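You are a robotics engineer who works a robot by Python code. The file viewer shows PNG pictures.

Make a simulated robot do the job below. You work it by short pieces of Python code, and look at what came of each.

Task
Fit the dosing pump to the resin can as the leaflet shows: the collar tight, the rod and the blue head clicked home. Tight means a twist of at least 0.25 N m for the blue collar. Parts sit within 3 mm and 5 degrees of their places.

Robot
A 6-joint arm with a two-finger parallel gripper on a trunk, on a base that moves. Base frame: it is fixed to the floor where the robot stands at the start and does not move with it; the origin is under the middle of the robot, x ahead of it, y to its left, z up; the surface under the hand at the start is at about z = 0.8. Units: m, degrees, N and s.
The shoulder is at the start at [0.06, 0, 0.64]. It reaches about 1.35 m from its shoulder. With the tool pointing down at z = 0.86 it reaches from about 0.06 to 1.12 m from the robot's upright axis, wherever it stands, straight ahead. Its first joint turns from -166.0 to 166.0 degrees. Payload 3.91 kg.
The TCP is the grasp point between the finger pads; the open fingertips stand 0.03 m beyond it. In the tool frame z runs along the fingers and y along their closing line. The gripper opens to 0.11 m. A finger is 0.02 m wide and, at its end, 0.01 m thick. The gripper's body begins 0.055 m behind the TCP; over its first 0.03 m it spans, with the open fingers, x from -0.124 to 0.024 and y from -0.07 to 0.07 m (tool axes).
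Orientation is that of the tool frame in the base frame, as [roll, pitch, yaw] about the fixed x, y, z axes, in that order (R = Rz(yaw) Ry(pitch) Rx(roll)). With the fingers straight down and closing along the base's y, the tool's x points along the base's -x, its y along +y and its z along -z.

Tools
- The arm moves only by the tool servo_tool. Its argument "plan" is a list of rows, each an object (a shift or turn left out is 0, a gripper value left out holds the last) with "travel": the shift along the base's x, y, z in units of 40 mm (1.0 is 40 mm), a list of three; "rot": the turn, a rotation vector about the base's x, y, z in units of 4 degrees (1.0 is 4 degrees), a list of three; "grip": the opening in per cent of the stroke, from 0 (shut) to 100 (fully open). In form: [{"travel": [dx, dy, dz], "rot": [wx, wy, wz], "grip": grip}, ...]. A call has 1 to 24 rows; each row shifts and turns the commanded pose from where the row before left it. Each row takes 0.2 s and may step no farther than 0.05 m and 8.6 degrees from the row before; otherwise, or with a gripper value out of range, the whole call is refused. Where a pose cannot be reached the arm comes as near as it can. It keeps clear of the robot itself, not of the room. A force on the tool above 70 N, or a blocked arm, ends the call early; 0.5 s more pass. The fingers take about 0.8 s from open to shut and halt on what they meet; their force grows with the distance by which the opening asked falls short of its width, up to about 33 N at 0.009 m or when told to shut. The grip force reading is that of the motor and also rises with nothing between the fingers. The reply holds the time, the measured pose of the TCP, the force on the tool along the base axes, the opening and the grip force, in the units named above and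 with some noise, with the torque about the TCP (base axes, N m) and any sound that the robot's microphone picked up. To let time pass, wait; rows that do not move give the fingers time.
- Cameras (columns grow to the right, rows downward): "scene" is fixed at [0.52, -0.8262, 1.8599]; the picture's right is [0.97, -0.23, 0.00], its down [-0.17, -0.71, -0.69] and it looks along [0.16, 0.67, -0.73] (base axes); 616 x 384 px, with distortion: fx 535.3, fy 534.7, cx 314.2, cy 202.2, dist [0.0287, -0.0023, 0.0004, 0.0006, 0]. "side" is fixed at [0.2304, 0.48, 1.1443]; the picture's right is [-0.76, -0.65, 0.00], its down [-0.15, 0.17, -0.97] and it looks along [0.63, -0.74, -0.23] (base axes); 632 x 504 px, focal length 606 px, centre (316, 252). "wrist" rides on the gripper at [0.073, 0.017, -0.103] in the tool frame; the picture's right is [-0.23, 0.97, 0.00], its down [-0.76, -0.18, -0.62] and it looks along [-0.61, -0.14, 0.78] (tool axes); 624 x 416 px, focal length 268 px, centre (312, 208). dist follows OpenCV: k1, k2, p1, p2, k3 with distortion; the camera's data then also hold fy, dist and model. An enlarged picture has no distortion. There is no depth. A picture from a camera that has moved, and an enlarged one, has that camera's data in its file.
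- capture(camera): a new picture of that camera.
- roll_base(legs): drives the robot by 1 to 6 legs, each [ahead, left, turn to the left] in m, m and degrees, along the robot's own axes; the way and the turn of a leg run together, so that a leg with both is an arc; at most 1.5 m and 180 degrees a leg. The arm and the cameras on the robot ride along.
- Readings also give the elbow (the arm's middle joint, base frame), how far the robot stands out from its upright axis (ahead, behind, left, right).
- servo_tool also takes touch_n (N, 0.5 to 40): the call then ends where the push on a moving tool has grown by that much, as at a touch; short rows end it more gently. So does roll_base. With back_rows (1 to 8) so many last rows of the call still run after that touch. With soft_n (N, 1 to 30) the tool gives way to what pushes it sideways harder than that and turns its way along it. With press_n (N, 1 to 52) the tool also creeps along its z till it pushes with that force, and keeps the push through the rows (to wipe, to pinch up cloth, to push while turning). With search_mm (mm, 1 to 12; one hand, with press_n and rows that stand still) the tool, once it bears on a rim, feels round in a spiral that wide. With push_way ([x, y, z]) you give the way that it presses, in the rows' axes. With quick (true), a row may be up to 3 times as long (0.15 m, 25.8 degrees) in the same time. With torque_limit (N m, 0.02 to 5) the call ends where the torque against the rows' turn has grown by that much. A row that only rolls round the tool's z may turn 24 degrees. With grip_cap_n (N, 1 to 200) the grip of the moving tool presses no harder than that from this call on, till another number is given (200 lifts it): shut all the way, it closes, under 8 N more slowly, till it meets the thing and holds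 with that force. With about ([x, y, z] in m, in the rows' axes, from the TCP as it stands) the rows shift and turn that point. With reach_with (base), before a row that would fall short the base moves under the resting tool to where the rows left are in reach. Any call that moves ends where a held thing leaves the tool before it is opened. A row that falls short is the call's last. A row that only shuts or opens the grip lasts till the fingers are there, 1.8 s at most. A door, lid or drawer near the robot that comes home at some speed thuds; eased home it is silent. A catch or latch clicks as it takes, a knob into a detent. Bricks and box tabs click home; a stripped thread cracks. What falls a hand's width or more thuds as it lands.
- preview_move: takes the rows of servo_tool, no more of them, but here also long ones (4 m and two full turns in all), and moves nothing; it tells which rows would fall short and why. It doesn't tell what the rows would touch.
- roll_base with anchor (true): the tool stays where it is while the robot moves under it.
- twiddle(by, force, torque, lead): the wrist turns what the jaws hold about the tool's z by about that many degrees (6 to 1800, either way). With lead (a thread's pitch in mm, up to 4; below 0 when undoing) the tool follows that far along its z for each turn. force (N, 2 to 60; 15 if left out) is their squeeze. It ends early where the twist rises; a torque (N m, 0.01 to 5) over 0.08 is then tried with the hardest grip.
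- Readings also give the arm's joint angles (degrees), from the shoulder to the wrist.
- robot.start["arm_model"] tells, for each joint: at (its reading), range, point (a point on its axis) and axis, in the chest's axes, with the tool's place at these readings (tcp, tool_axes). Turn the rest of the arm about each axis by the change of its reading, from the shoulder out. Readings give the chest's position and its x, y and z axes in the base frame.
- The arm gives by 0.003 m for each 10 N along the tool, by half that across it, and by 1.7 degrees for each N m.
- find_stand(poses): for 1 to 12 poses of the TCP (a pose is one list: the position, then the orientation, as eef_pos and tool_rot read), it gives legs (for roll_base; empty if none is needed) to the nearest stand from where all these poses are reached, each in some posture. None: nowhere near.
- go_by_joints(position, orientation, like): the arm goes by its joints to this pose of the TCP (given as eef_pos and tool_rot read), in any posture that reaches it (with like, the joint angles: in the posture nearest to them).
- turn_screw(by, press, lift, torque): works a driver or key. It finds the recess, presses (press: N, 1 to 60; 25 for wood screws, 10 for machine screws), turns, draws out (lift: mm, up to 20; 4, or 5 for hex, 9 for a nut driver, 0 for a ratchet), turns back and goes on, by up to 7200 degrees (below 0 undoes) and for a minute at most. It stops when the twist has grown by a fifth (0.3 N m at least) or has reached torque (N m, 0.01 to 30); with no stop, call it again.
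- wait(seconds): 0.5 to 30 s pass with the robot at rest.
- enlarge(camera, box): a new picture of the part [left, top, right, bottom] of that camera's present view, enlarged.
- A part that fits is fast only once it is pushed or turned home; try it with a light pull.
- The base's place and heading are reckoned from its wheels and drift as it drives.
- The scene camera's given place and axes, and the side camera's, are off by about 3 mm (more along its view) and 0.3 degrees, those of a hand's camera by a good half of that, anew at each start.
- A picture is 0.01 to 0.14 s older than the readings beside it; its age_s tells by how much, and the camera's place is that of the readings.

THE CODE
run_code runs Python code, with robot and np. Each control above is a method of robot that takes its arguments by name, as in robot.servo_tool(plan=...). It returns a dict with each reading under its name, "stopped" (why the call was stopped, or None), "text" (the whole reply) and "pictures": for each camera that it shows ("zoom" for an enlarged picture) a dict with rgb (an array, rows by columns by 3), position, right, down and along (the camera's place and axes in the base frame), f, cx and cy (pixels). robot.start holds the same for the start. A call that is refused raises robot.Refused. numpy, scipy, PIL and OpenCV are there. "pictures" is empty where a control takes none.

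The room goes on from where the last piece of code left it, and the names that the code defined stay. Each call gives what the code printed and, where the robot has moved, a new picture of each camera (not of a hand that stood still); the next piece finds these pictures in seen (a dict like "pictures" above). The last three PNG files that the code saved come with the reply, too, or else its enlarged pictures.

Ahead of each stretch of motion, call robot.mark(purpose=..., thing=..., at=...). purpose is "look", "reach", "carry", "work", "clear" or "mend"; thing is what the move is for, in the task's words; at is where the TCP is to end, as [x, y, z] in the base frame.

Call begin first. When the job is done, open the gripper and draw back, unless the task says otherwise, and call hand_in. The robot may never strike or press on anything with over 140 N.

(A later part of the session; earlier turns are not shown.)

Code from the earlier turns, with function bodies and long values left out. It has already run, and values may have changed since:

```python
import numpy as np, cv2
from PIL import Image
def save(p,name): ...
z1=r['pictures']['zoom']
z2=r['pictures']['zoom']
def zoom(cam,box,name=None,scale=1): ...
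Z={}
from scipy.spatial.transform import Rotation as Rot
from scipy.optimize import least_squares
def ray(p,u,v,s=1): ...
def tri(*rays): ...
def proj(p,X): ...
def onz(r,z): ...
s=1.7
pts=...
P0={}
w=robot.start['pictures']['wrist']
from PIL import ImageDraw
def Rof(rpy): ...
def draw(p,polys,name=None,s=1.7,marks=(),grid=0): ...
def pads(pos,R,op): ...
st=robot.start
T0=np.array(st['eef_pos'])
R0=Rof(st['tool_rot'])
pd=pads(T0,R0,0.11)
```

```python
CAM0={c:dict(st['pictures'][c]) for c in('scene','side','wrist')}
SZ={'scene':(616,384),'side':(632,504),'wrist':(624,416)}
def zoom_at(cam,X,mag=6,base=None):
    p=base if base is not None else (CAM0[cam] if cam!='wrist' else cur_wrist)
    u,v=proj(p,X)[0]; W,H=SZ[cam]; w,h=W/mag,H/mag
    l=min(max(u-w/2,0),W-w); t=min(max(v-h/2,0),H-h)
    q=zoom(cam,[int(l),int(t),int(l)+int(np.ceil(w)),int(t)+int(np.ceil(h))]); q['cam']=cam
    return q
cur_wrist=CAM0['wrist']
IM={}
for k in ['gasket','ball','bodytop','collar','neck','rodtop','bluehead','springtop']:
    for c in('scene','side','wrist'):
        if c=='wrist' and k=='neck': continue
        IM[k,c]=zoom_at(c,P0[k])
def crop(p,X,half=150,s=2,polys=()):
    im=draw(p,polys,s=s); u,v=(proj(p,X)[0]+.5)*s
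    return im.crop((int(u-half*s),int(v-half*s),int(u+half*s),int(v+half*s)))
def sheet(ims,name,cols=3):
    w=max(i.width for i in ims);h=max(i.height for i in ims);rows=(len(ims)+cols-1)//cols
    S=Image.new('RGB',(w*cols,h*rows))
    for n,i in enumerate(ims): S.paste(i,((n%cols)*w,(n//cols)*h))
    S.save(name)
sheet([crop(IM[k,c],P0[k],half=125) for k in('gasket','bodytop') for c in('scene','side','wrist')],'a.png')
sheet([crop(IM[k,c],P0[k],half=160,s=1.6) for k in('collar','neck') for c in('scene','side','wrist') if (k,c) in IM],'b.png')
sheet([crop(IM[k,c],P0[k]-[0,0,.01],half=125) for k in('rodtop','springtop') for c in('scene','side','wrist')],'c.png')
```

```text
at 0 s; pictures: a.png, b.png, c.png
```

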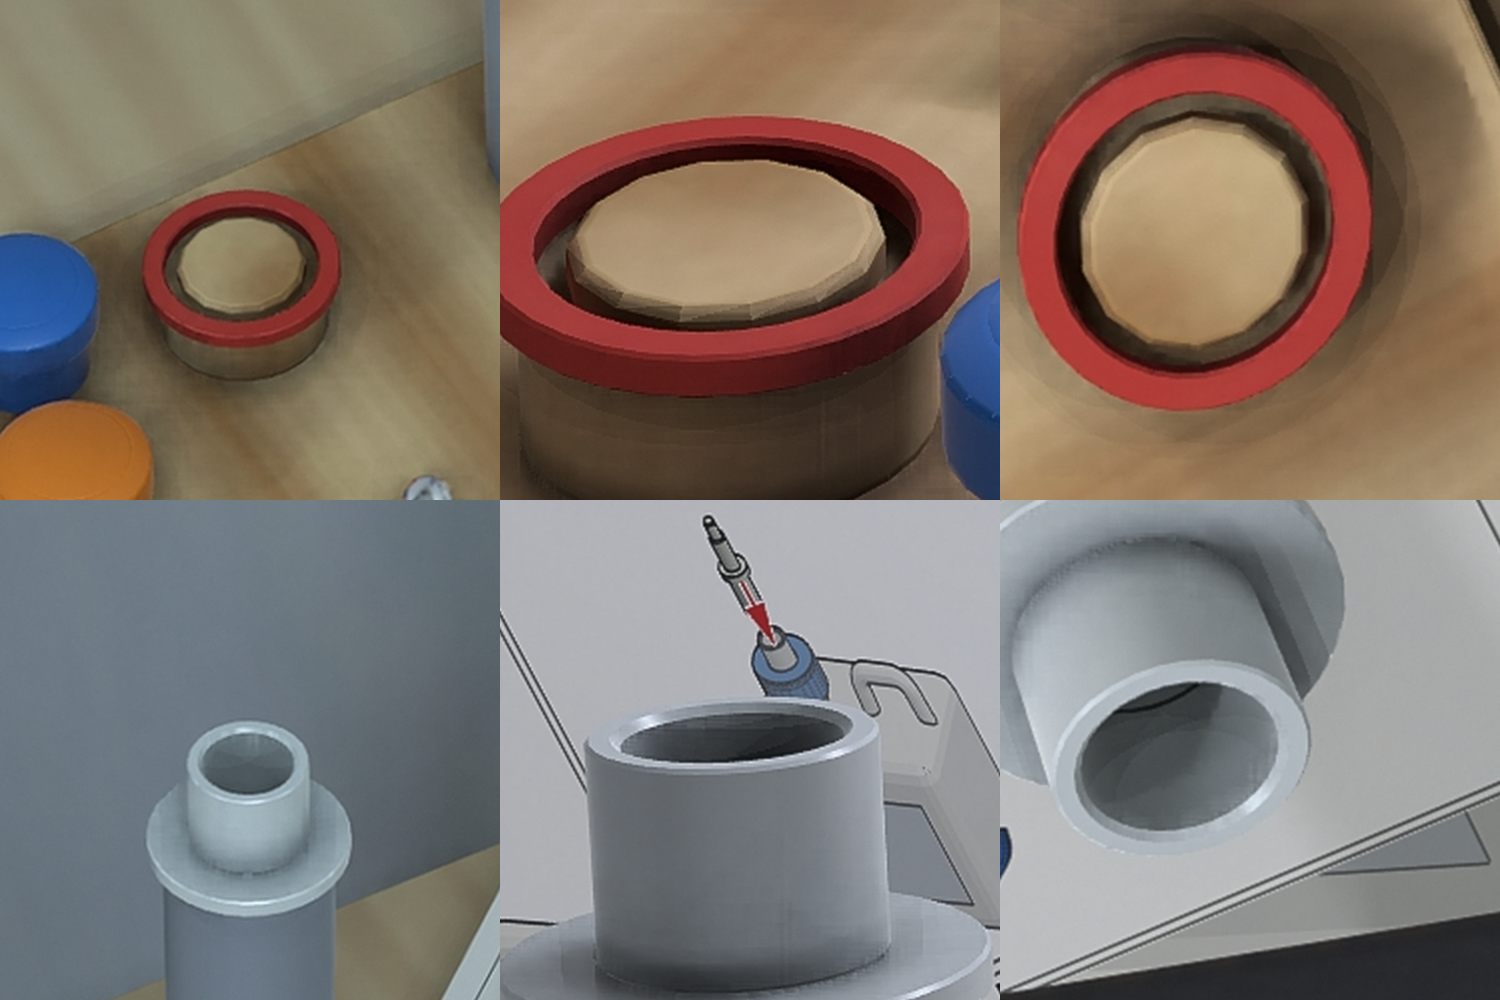

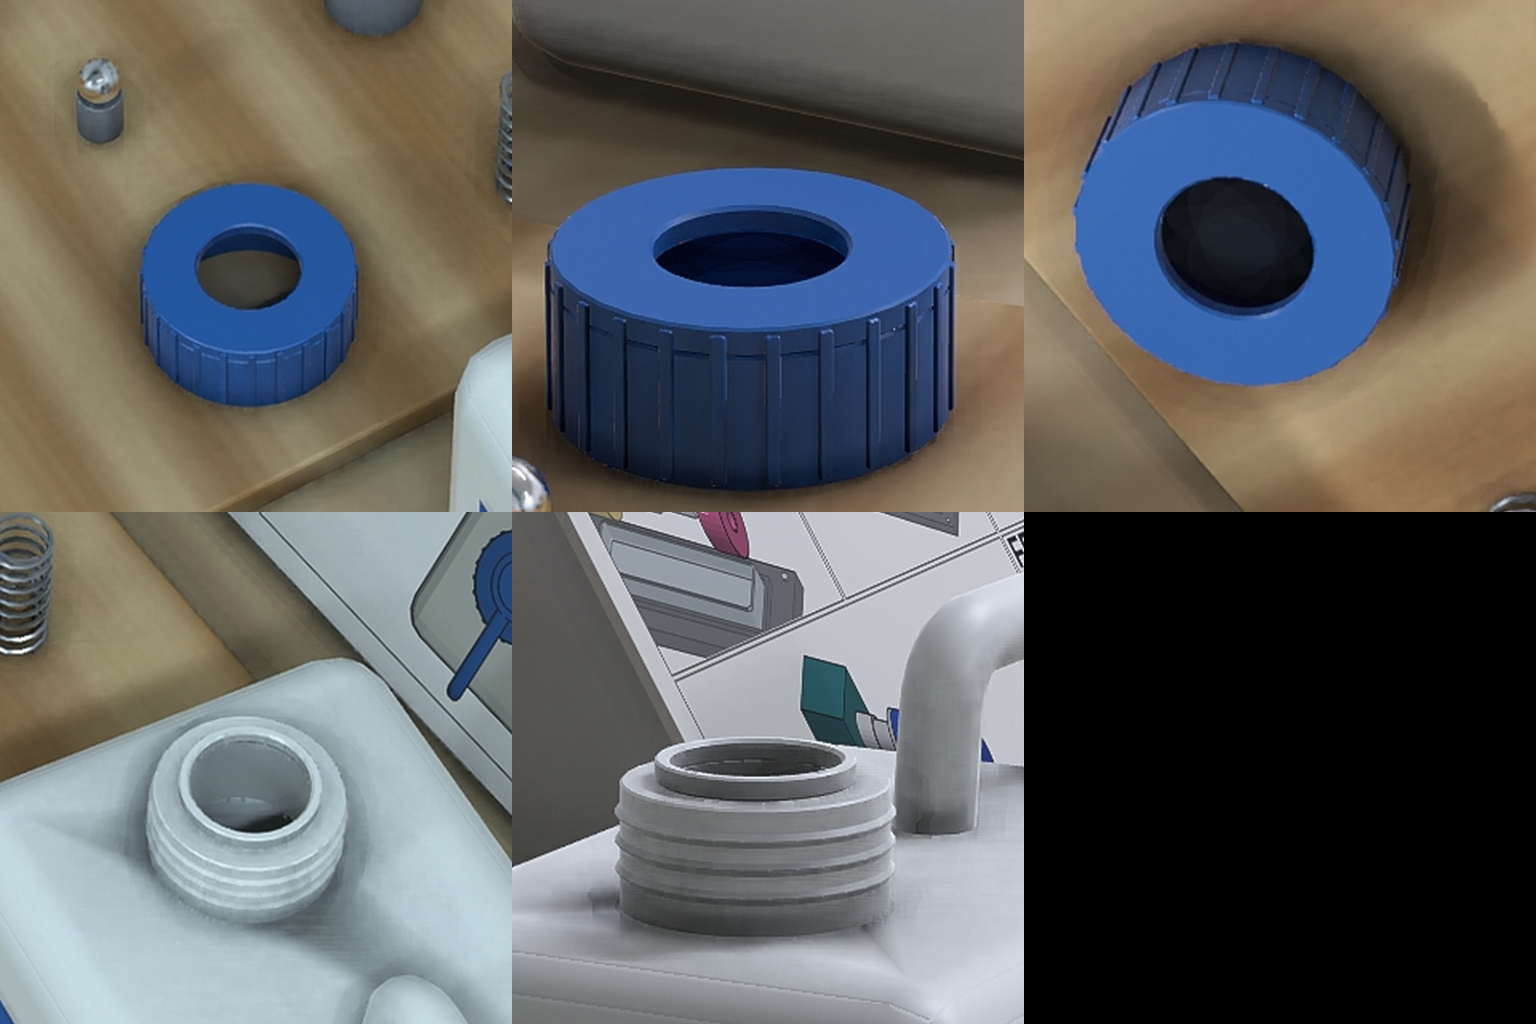

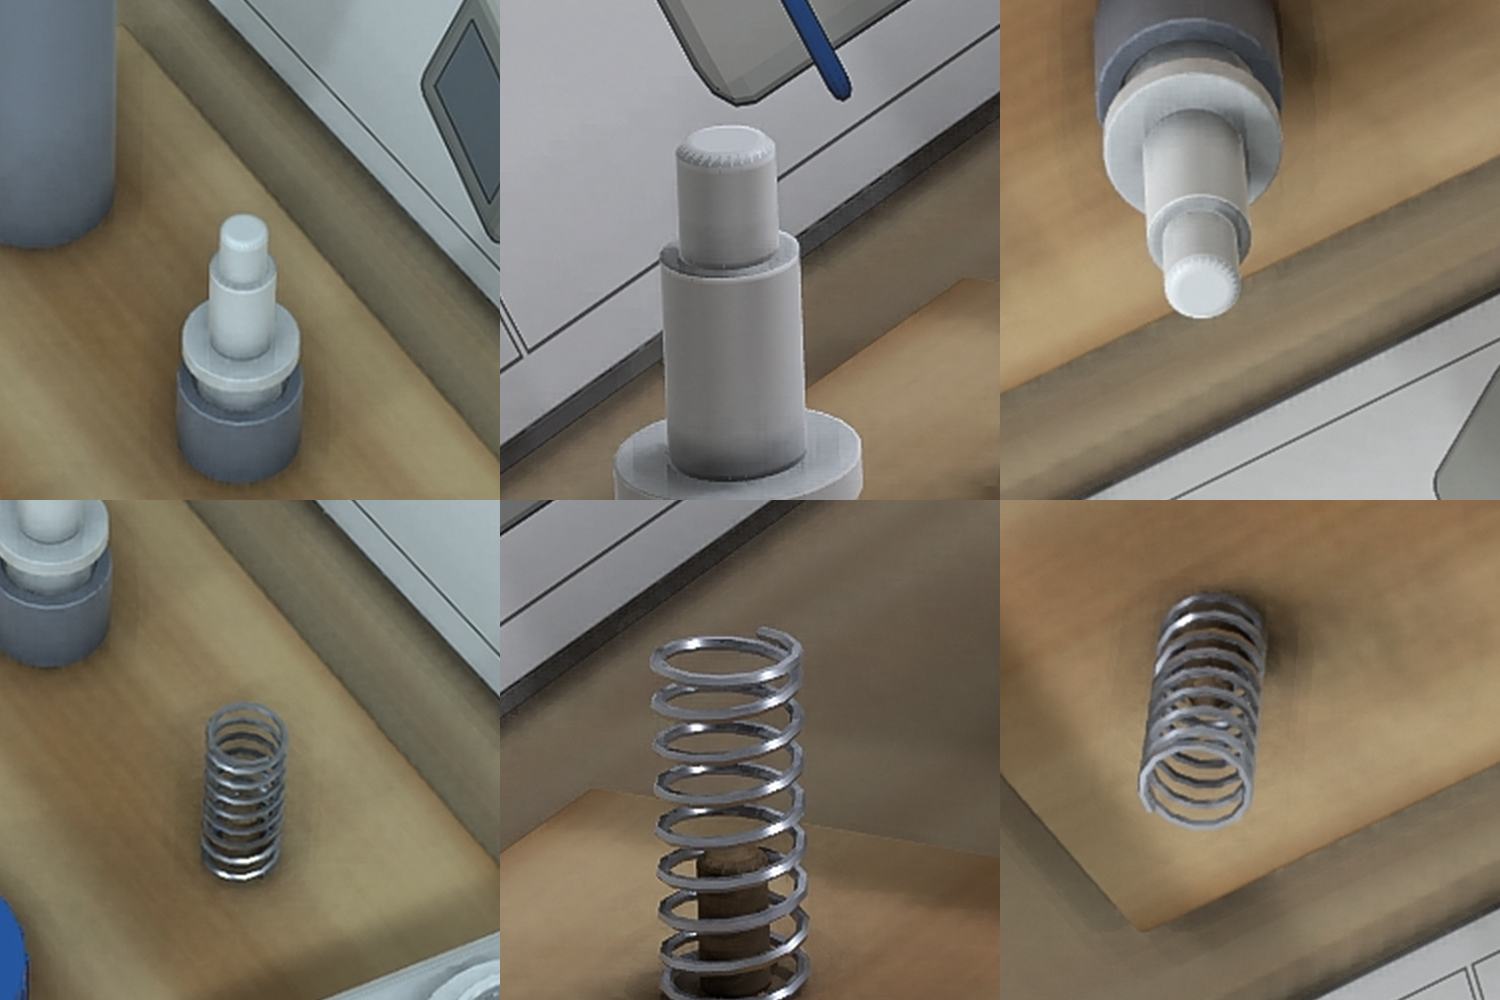

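```python
for i in range(4):
    r=robot.capture(camera='wrist'); p=r['pictures']['wrist']
    print({k:v for k,v in r.items() if k not in('pictures','text')}, p['position'],p['right'],p['along'])
Z['ss']=zoom('side',[255,45,375,125],'a.png',2)
Z['cs']=zoom('scene',[210,118,313,182],'b.png',2)
Z['ws']=zoom('wrist',[80,190,540,330],'c.png',2.5)
```

```text
{'stopped': None, 'taken': ''} [0.5221 0.0708 1.2206] [ 0.2251  0.9744 -0.0013] [ 0.6056 -0.141  -0.7831]
{'stopped': None, 'taken': ''} [0.5221 0.0708 1.2206] [ 0.2251  0.9744 -0.0013] [ 0.6056 -0.141  -0.7831]
{'stopped': None, 'taken': ''} [0.5221 0.0708 1.2206] [ 0.2251  0.9744 -0.0013] [ 0.6056 -0.141  -0.7831]
{'stopped': None, 'taken': ''} [0.5221 0.0708 1.2206] [ 0.2251  0.9744 -0.0013] [ 0.6056 -0.141  -0.7831]
at 0 s; pictures: a.png, b.png, c.png
```

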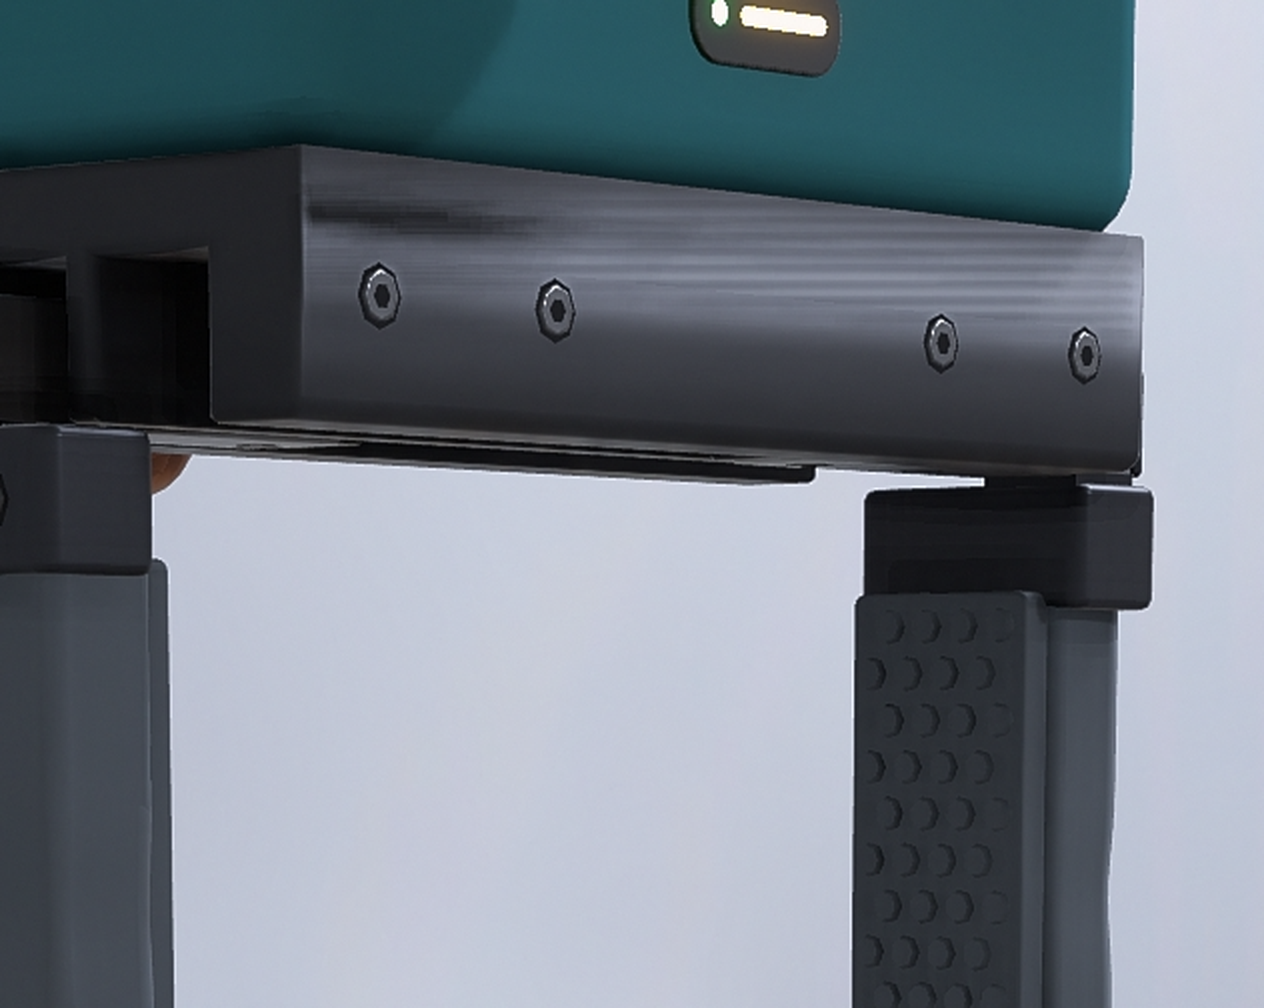

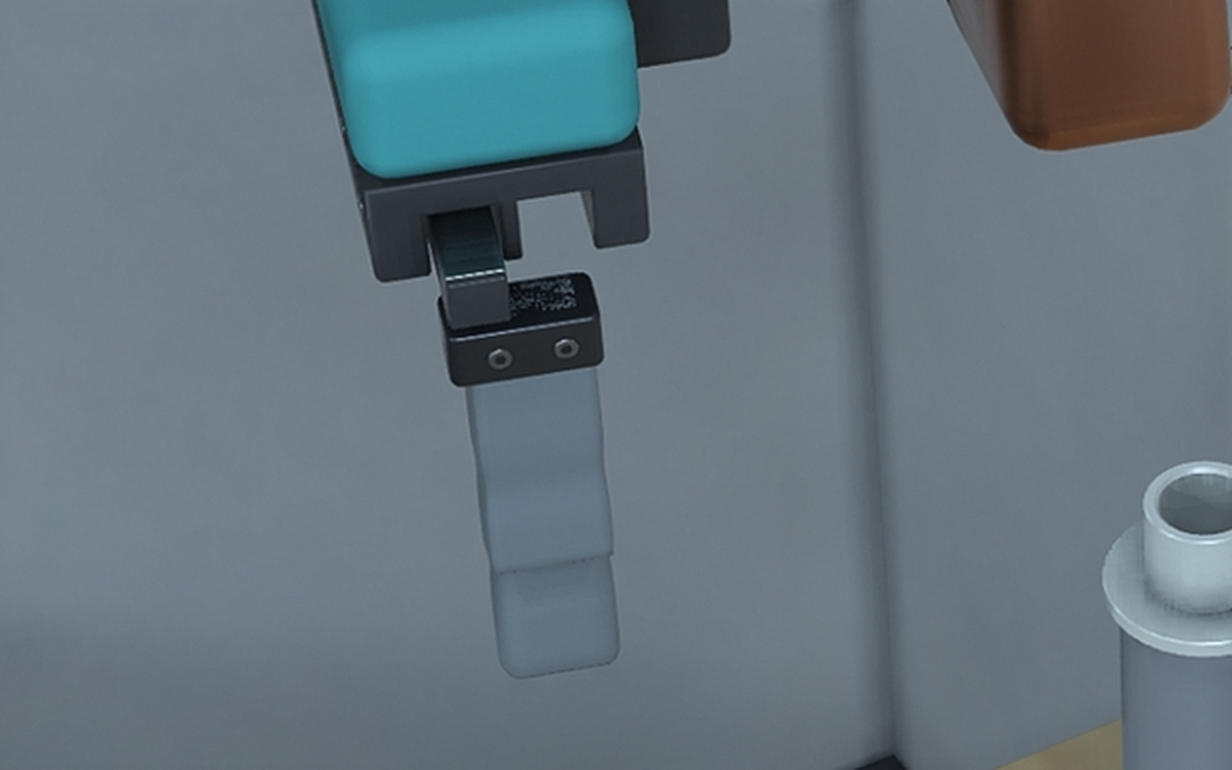

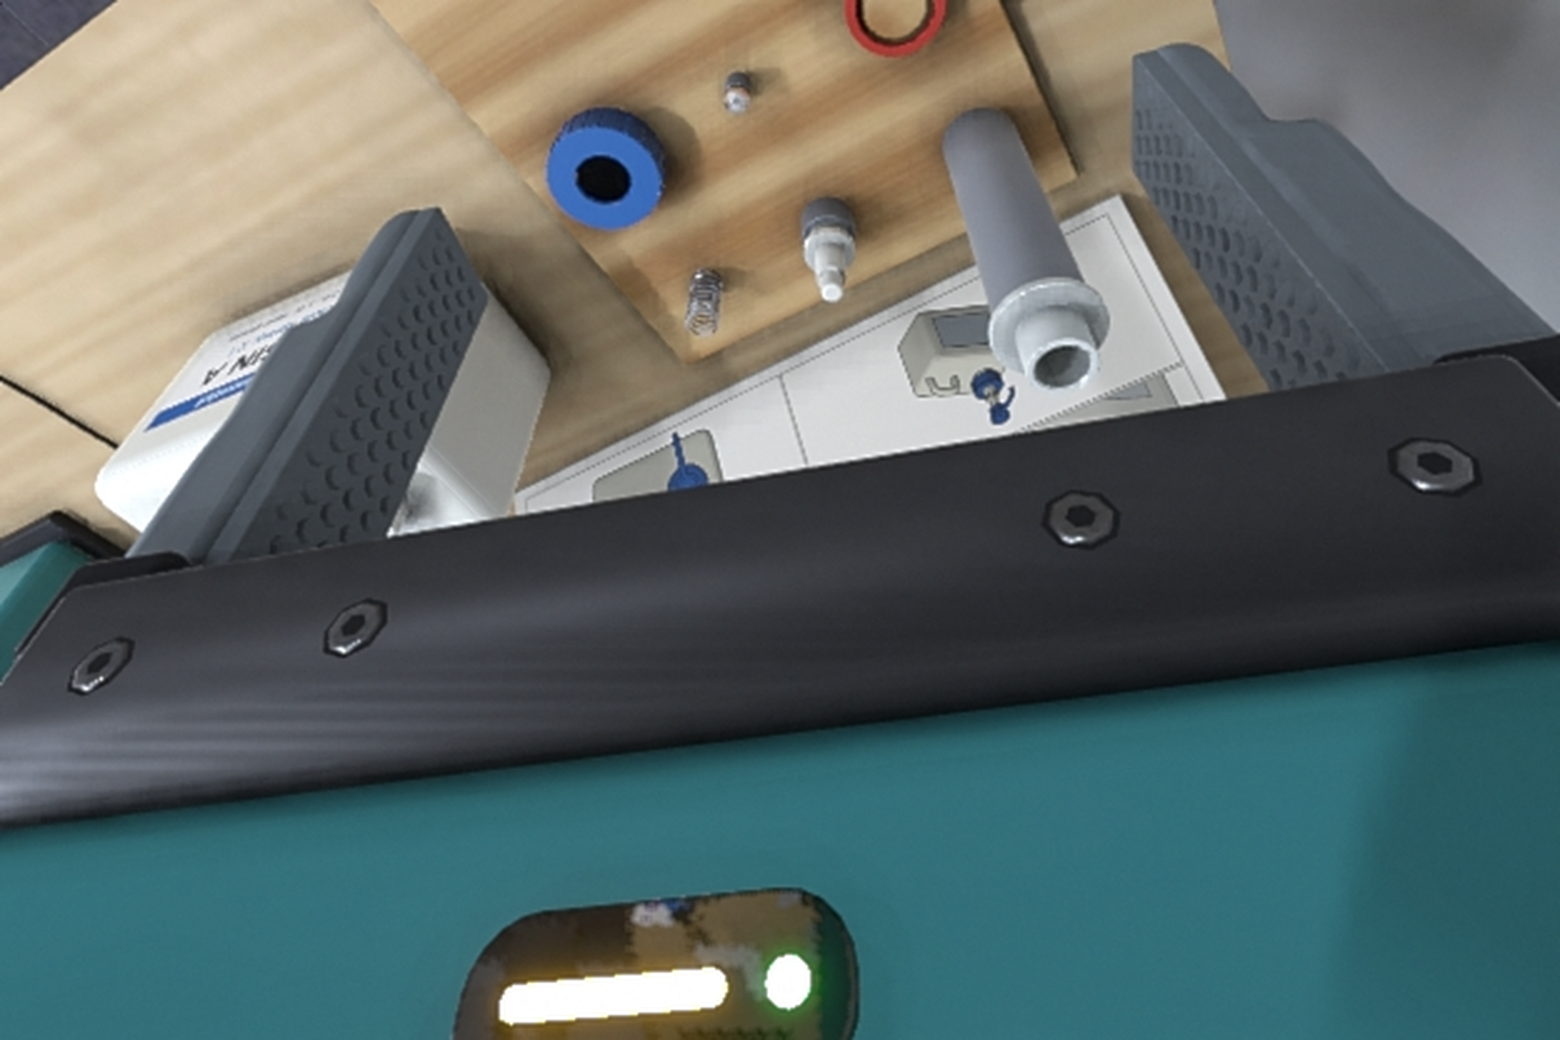

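```python
def ray(p,u,v,s=1):
    u=(u+0.5)/s; v=(v+0.5)/s
    d=np.array(p['along'])+np.array(p['right'])*(u-p['cx'])/p['f']+np.array(p['down'])*(v-p['cy'])/p['f']
    return np.array(p['position']),d/np.linalg.norm(d)
for k in Z: Z[k]['cam']={'s':'side','c':'scene','w':'wrist'}[k[0]]; Z[k]['pose']=0
for k in IM: IM[k]['pose']=0
POSES={0:(T0,R0)}
PAR={}; PRI={}
def par(n,v,sig=None,mean=None):
    PAR[n]=np.atleast_1d(np.array(v,float))
    if sig is not None: PRI[n]=(PAR[n].copy() if mean is None else np.array(mean,float),np.array(sig,float))
for c,a,b in(('scene',.003,.3),('side',.003,.3),('wrist',.002,.2)):
    par(c+'_t',[0,0,0],[a,a,a*1.7]); par(c+'_r',[0,0,0],np.radians([b,b,b]))
def addpose(i): par(('pt',i),[0,0,0],[.0003]*3); par(('pr',i),[0,0,0],np.radians([.06]*3))
addpose(0)
def toolpose(i,P=None):
    P=P or PAR; T,R=POSES[i]
    return T+P['pt',i], Rot.from_rotvec(P['pr',i]).as_matrix()@R
def cor(p,P=None):
    P=P or PAR; c=p['cam']; A=np.c_[p['right'],p['down'],p['along']]
    pos=np.array(p['position'])+A@P[c+'_t']; A=A@Rot.from_rotvec(P[c+'_r']).as_matrix()
    if c=='wrist' and ('pt',p.get('pose')) in P:
        i=p['pose']; T=POSES[i][0]; dR=Rot.from_rotvec(P['pr',i]).as_matrix()
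        pos=T+P['pt',i]+dR@(pos-T); A=dR@A
    q=dict(p); q.update(position=pos,right=A[:,0],down=A[:,1],along=A[:,2]); return q
TH=np.linspace(0,2*np.pi,73)
def circ(c,r,ax=None):
    if ax is None: return np.array(c)+r*np.c_[np.cos(TH),np.sin(TH),0*TH]
    ax=np.array(ax)/np.linalg.norm(ax); e1=np.cross(ax,[0,1,0]); e1/=np.linalg.norm(e1); e2=np.cross(ax,e1)
    return np.array(c)+r*(np.outer(np.cos(TH),e1)+np.outer(np.sin(TH),e2))
OBS=[]
def o_pt(name,p,u,v,s,fn,sig=1.0):
    uv=np.array([u+.5,v+.5])/s
    OBS.append((name,lambda P:(proj(cor(p,P),fn(P))[0]-uv)/sig))
def o_circ(name,p,uv,key,r,sig=.8):
    def f(P):
        e=proj(cor(p,P),circ(P[key],r)); return ((e.max(0)+e.min(0))/2-uv)/sig
    OBS.append((name,f))
def o_line(name,p,u,v,s,fn,rho,sig=.0002):
    def f(P):
        o,d=ray(cor(p,P),u,v,s); a,e,out=fn(P); n=np.cross(d,e); n/=np.linalg.norm(n)
        if n@out<0:n=-n
        return np.array([((o-a)@n-rho)/sig])
    OBS.append((name,f))
def tl(i,fn): 
    def g(P):
        T,R=toolpose(i,P); return T+R@np.array(fn(P))
    return g
def solve(verbose=True):
    keys=list(PAR); sz=np.cumsum([0]+[len(PAR[k]) for k in keys])
    un=lambda x:{k:x[sz[i]:sz[i+1]] for i,k in enumerate(keys)}
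    def res(x):
        P=un(x); return np.concatenate([f(P) for n,f in OBS]+[(P[k]-m)/s for k,(m,s) in PRI.items()])
    x0=np.concatenate([PAR[k] for k in keys])
    so=least_squares(res,x0,x_scale=1e-3,loss='soft_l1',f_scale=2)
    PAR.update(un(so.x)); sd=un(np.sqrt(np.diag(np.linalg.pinv(so.jac.T@so.jac))))
    if verbose:
        for k in keys: print(k,np.round(PAR[k]*1000,2),'+-',np.round(sd[k]*1000,2))
    print('bad:',[(n,np.round(f(PAR),1)) for n,f in OBS if np.abs(f(PAR)).max()>2]); print('cost',so.cost,len(so.fun)-len(x0))
def cell(k,c,u,v,half,s,dz=0):
    p=IM[k,c]; cu,cv=(proj(p,P0[k]+[0,0,dz])[0]+.5)*s
    return np.array([int(cu-half*s)+u+.5,int(cv-half*s)+v+.5])/s
for k,r,half,s_,dz,L in[('gasket',.0153,125,2,0,[(241,263),(225,233),(195,230)]),('bodytop',.011,125,2,0,[(248,260),(233,235),(182,257)]),
   ('collar',.0125,160,1.6,0,[(248,267),(240,246),(211,246)]),('neck',.0145,160,1.6,0,[(249,267),(243,247)]),('rodtop',.004,125,2,-.01,[(244,228),(226,140),(203,288)])]:
    par(k,P0[k])
    for c,(u,v) in zip(('scene','side','wrist'),L): o_circ((k,c),IM[k,c],cell(k,c,u,v,half,s_,dz),k,r)
par('ball',P0['ball'])
for c,u,v in(('s1',432,167),('c1',670,417),('w1',455,398)): o_pt(('ball',c),Z[c],u,v,1.7,lambda P:P['ball'])
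# body screws
par('scr',[.024,.045,.025,-.064],[.002,.01,.01,.01])
for (sg,j),a,b in zip([(1,1),(1,2),(-1,2),(-1,1)],[(381,296),(557,311),(943,343),(1086,356)],[(1436,463),(1081,517),(354,626),(99,663)]):
    fn=tl(0,lambda P,sg=sg,j=j:[P['scr'][0],sg*P['scr'][j],P['scr'][3]])
    o_pt(('scr',sg,j,'side'),Z['ss'],*a,2,fn); o_pt(('scr',sg,j,'wrist'),Z['ws'],*b,2.5,fn)
# finger screws: x half spacing, y offset beyond half opening, z
par('fs',[.006,.015,-.048],[.003,.005,.005])
def fscrew(i,op,sx,sy): return tl(i,lambda P:[sx*P['fs'][0],sy*(op/2+P['fs'][1]),P['fs'][2]])
o_pt('fs1',Z['sf'],99,106,1.7,fscrew(0,.11,-1,1)); o_pt('fs2',Z['sf'],167,104,1.7,fscrew(0,.11,1,1))
o_pt('fs3',Z['cs'],500,359,2,fscrew(0,.11,1,-1)); o_pt('fs4',Z['cs'],566,349,2,fscrew(0,.11,-1,-1))
# pad edges
par('pad',[.010,0.0,.030],[.0007,.0015,.0007]); rho=.0007
def padedge(i,op,kind,sx,sy):
    def g(P):
        T,R=toolpose(i,P); w,dg,zt=P['pad']; y=sy*(op/2+dg+rho)
        if kind=='tip': a,e,o=[0,y,zt-rho],[1,0,0],[0,-sy,1]
        if kind=='side': a,e,o=[sx*(w-rho),y,0],[0,0,1],[sx,-sy,0]
        if kind=='cor': a,e,o=[sx*(w-rho),y,zt-rho],[0,1,0],[sx,0,1]
        if kind=='tipb': a,e,o=[0,y,zt-rho],[1,0,0],[0,0,1]
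        return T+R@np.array(a),R@np.array(e,float),R@np.array(o,float)
    return g
for n,(im,u,v,kind,sx,sy) in enumerate([('wfl',520,250,'tip',0,-1),('wfl',645,482,'tip',0,-1),('wfl',645,532,'side',-1,-1),('wfl',572,703,'side',-1,-1),('wfl',475,232,'cor',1,-1),
   ('wfr',296,220,'tip',0,1),('wfr',295,500,'tip',0,1),('wfr',325,568,'side',-1,1),('wfr',400,695,'side',-1,1),('wfr',338,171,'cor',1,1),
   ('sf',759,200,'side',-1,-1),('sf',755,690,'side',-1,-1),('sf',820,721,'tipb',0,-1),('sf',294,170,'side',1,1),('sf',302,770,'side',1,1)]):
    o_line(('pad',n),Z[im],u,v,1.7,padedge(0,.11,kind,sx,sy),rho)
solve()
```

```text
scene_t [ 1.66 -2.54 -0.68] +- [1.99 2.02 4.48]
scene_r [-3.58  2.37  4.89] +- [1.71 1.77 2.13]
side_t [2.6 0.1 0.5] +- [1.15 1.45 2.48]
side_r [ 1.04  3.95 -2.21] +- [2.16 1.94 1.78]
wrist_t [0.32 1.78 4.12] +- [0.19 0.5  0.85]
wrist_r [-2.17  0.03  2.92] +- [2.09 1.32 1.26]
('pt', 0) [-0.    0.01 -0.02] +- [0.3 0.3 0.3]
('pr', 0) [ 0.54 -0.33 -0.04] +- [1.02 1.03 0.99]
gasket [662.2   86.14 827.65] +- [0.76 0.58 1.43]
bodytop [741.7  116.87 981.29] +- [0.79 0.55 1.  ]
collar [709.2  -61.38 832.96] +- [0.88 0.74 1.42]
neck [ 792.12 -194.52  953.67] +- [1.04 1.13 1.19]
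rodtop [767.4   35.9  876.74] +- [0.97 0.58 1.32]
ball [686.57  10.17 829.07] +- [0.86 0.67 1.45]
scr [ 23.61  45.86  25.15 -63.93] +- [0.22 0.27 0.17 0.77]
fs [  5.52  16.52 -48.44] +- [0.15 0.42 0.75]
pad [ 9.97  0.48 30.11] +- [0.13 0.29 0.66]
bad: []
cost 6.042989916784681 55
at 0 s; pictures: none, as the robot has not moved
```

```python
def proj_(p,X): return proj(cor(p),X)
def draw(p,polys,name=None,s=1.7,raw=False):
    q=p if raw else cor(p)
    im=Image.fromarray(p['rgb']); im=im.resize((int(round(im.width*s)),int(round(im.height*s))),Image.LANCZOS)
    d=ImageDraw.Draw(im)
    for P in polys:
        col='lime'
        if isinstance(P,tuple): P,col=P
        uv=proj(q,P)*s-0.5
        if len(uv)==1:
            u,v=uv[0]; d.line([u-6,v,u+6,v],fill=col); d.line([u,v-6,u,v+6],fill=col)
        elif len(uv)==73:
            for u,v in uv: d.ellipse([u-.8,v-.8,u+.8,v+.8],fill=col)
        else: d.line([tuple(x) for x in uv],fill=col,width=1)
    if name: im.save(name)
    return im
POSE=0
def zat(cam,X,mag=6):
    base=CAM0[cam] if cam!='wrist' else cur_wrist
    b=dict(base); b['cam']=cam; b['pose']=POSE
    q=zoom_at(cam,X,mag,cor(b)); q['pose']=POSE; return q
def rz(p,u,v,s,xy):
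    o,d=ray(cor(p),u,v,s); h=d[:2]; t=((np.array(xy[:2])-o[:2])@h)/(h@h); X=o+t*d
    return np.round([np.cross(h/np.linalg.norm(h),np.array(xy[:2])-X[:2]),X[2]],4)
def zfront(p,u,v,s,xy,r,back=False):
    o,d=ray(cor(p),u,v,s); h=d[:2]; q=o[:2]-np.array(xy[:2]); a=h@h;b=q@h;c=q@q-r*r
    t=(-b+(1 if back else -1)*np.sqrt(b*b-a*c))/a; return round((o+t*d)[2],4)
def rect(p,xy,z0,z1,half=.03,res=.0001,name=None):
    # picture resampled on the upright plane through the axis, facing the camera, with mm ticks
    q=cor(p); h=np.array(xy[:2])-q['position'][:2]; h/=np.linalg.norm(h); e=np.array([h[1],-h[0],0])
    a=np.arange(-half,half,res)+res/2; z=np.arange(z1,z0,-res)-res/2; A,Zz=np.meshgrid(a,z)
    X=np.array([xy[0],xy[1],0])+A[...,None]*e+Zz[...,None]*np.array([0,0,1.])
    uv=proj(q,X.reshape(-1,3)).reshape(*A.shape,2).astype(np.float32)-.5
    im=Image.fromarray(cv2.remap(p['rgb'],uv[...,0],uv[...,1],cv2.INTER_CUBIC)); d=ImageDraw.Draw(im)
    for m in range(int(np.ceil(z0*1000)),int(z1*1000)+1):
        y=(z1-m/1000)/res; L=14 if m%5==0 else 5; d.line([0,y,L,y],fill='yellow'); d.line([im.width-L,y,im.width,y],fill='yellow')
        if m%5==0: d.text((16,y-5),str(m),fill='yellow')
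    for m in range(-int(half*1000),int(half*1000)+1):
        x=(m/1000+half)/res; L=14 if m%5==0 else 5; d.line([x,0,x,L],fill='yellow')
        if m%5==0: d.text((x-5,16),str(m),fill='yellow')
    x=half/res
    for y in range(30,im.height,12): d.line([x,y,x,y+3],fill='lime')
    if name: im.save(name)
    return im
par_xy={k:PAR[k].copy() for k in('gasket','bodytop','collar','neck','rodtop','ball')}
ims=[rect(zat('side',PAR['gasket']-[0,0,.005]),PAR['gasket'],.79,.85),
 rect(zat('side',PAR['bodytop']-[0,0,.012]),PAR['bodytop'],.935,.995),
 rect(zat('side',PAR['collar']-[0,0,.01]),PAR['collar'],.79,.85),
 rect(zat('side',PAR['neck']-[0,0,.01]),PAR['neck'],.91,.97)]
sheet(ims,'a.png',2)
ims=[rect(zat('side',PAR['rodtop']-[0,0,.034]),PAR['rodtop'],.80,.885,.02),
 rect(zat('side',PAR['ball']-[0,0,.0]),PAR['ball'],.80,.885,.02)]
sp=tri(ray(cor(Z['s2']),721,392,1.7),ray(cor(Z['c2']),594,447,1.7),ray(cor(Z['w1']),422,611,1.7)); print(sp)
ims.append(rect(zat('side',sp[0]-[0,0,.02]),sp[0],.80,.885,.02))
sheet(ims,'b.png',3)
bh=tri(ray(cor(Z['s1']),440,402,1.7),ray(cor(Z['c1']),326,238,1.7),ray(cor(Z['w1']),584,194,1.7)); print(bh)
rect(zat('side',bh[0]-[0,0,.012]),bh[0],.79,.85,.03,name='c.png')
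```

```text
(array([ 0.7892, -0.0348,  0.8493]), [0.00077807090418584, 0.000521965445078522, 0.0010803029676877312])
(array([0.6136, 0.0831, 0.8357]), [0.00045770754551165556, 0.00021215622968542196, 0.0005023354823446084])
at 0 s; pictures: a.png, b.png, c.png
```

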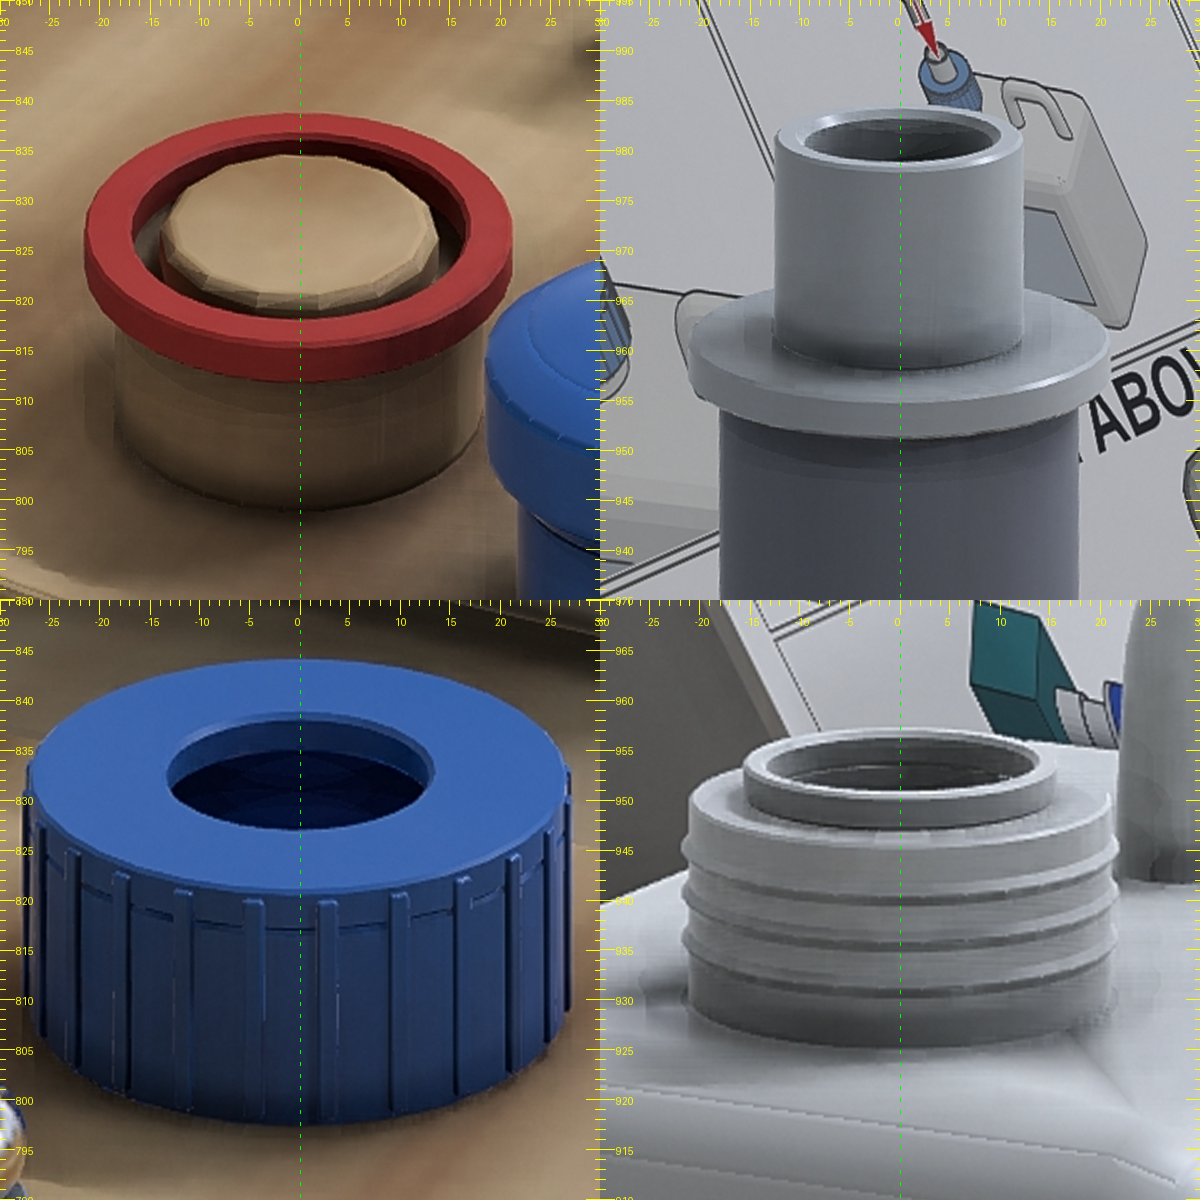

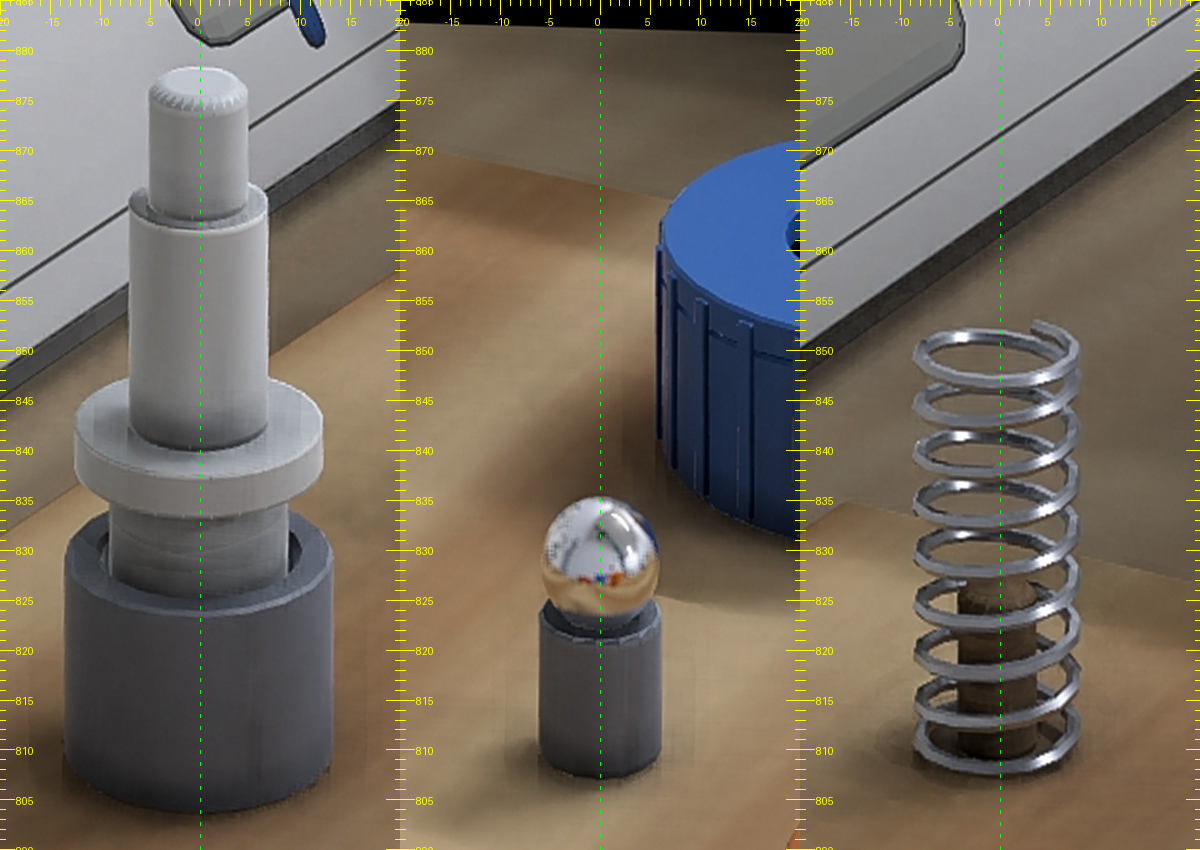

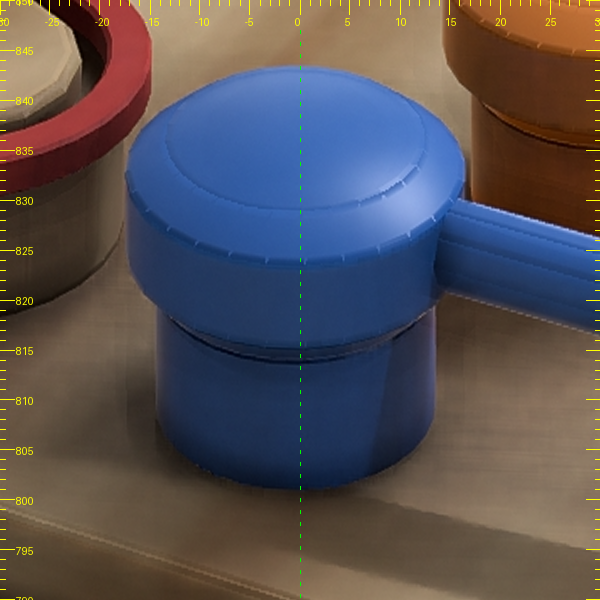

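```python
cs=lambda k:cor(Z[k])
z1.update(cam='scene',pose=0); z2.update(cam='side',pose=0)
A=cor(z1);B=cor(z2)
print('leaf TR',tri(ray(A,461,190),ray(B,307,17)))
print('leaf BL',tri(ray(A,153,184),ray(B,154,494)))
print('leaf BR',tri(ray(A,333,372),ray(B,450,288)))
Z['sb']=zoom('side',[180,0,400,130],'a.png',1.7); Z['sb'].update(cam='side',pose=0)
Z['cc']=zat('scene',[.80,-.235,.90],3.4); draw(Z['cc'],[],'b.png',2)
Z['sc']=zat('side',[.80,-.235,.88],3.8); draw(Z['sc'],[],'c.png',2)
```

```text
leaf TR (array([ 1.0704, -0.1596,  1.0643]), [0.0007027189408848895, 0.0007027189408847039])
leaf BL (array([0.7926, 0.1831, 0.8058]), [0.00033330596145432246, 0.0003333059614541647])
leaf BR (array([ 0.9322, -0.2086,  0.8066]), [0.002183050673281466, 0.0021830506732813597])
at 0 s; pictures: a.png, b.png, c.png
```

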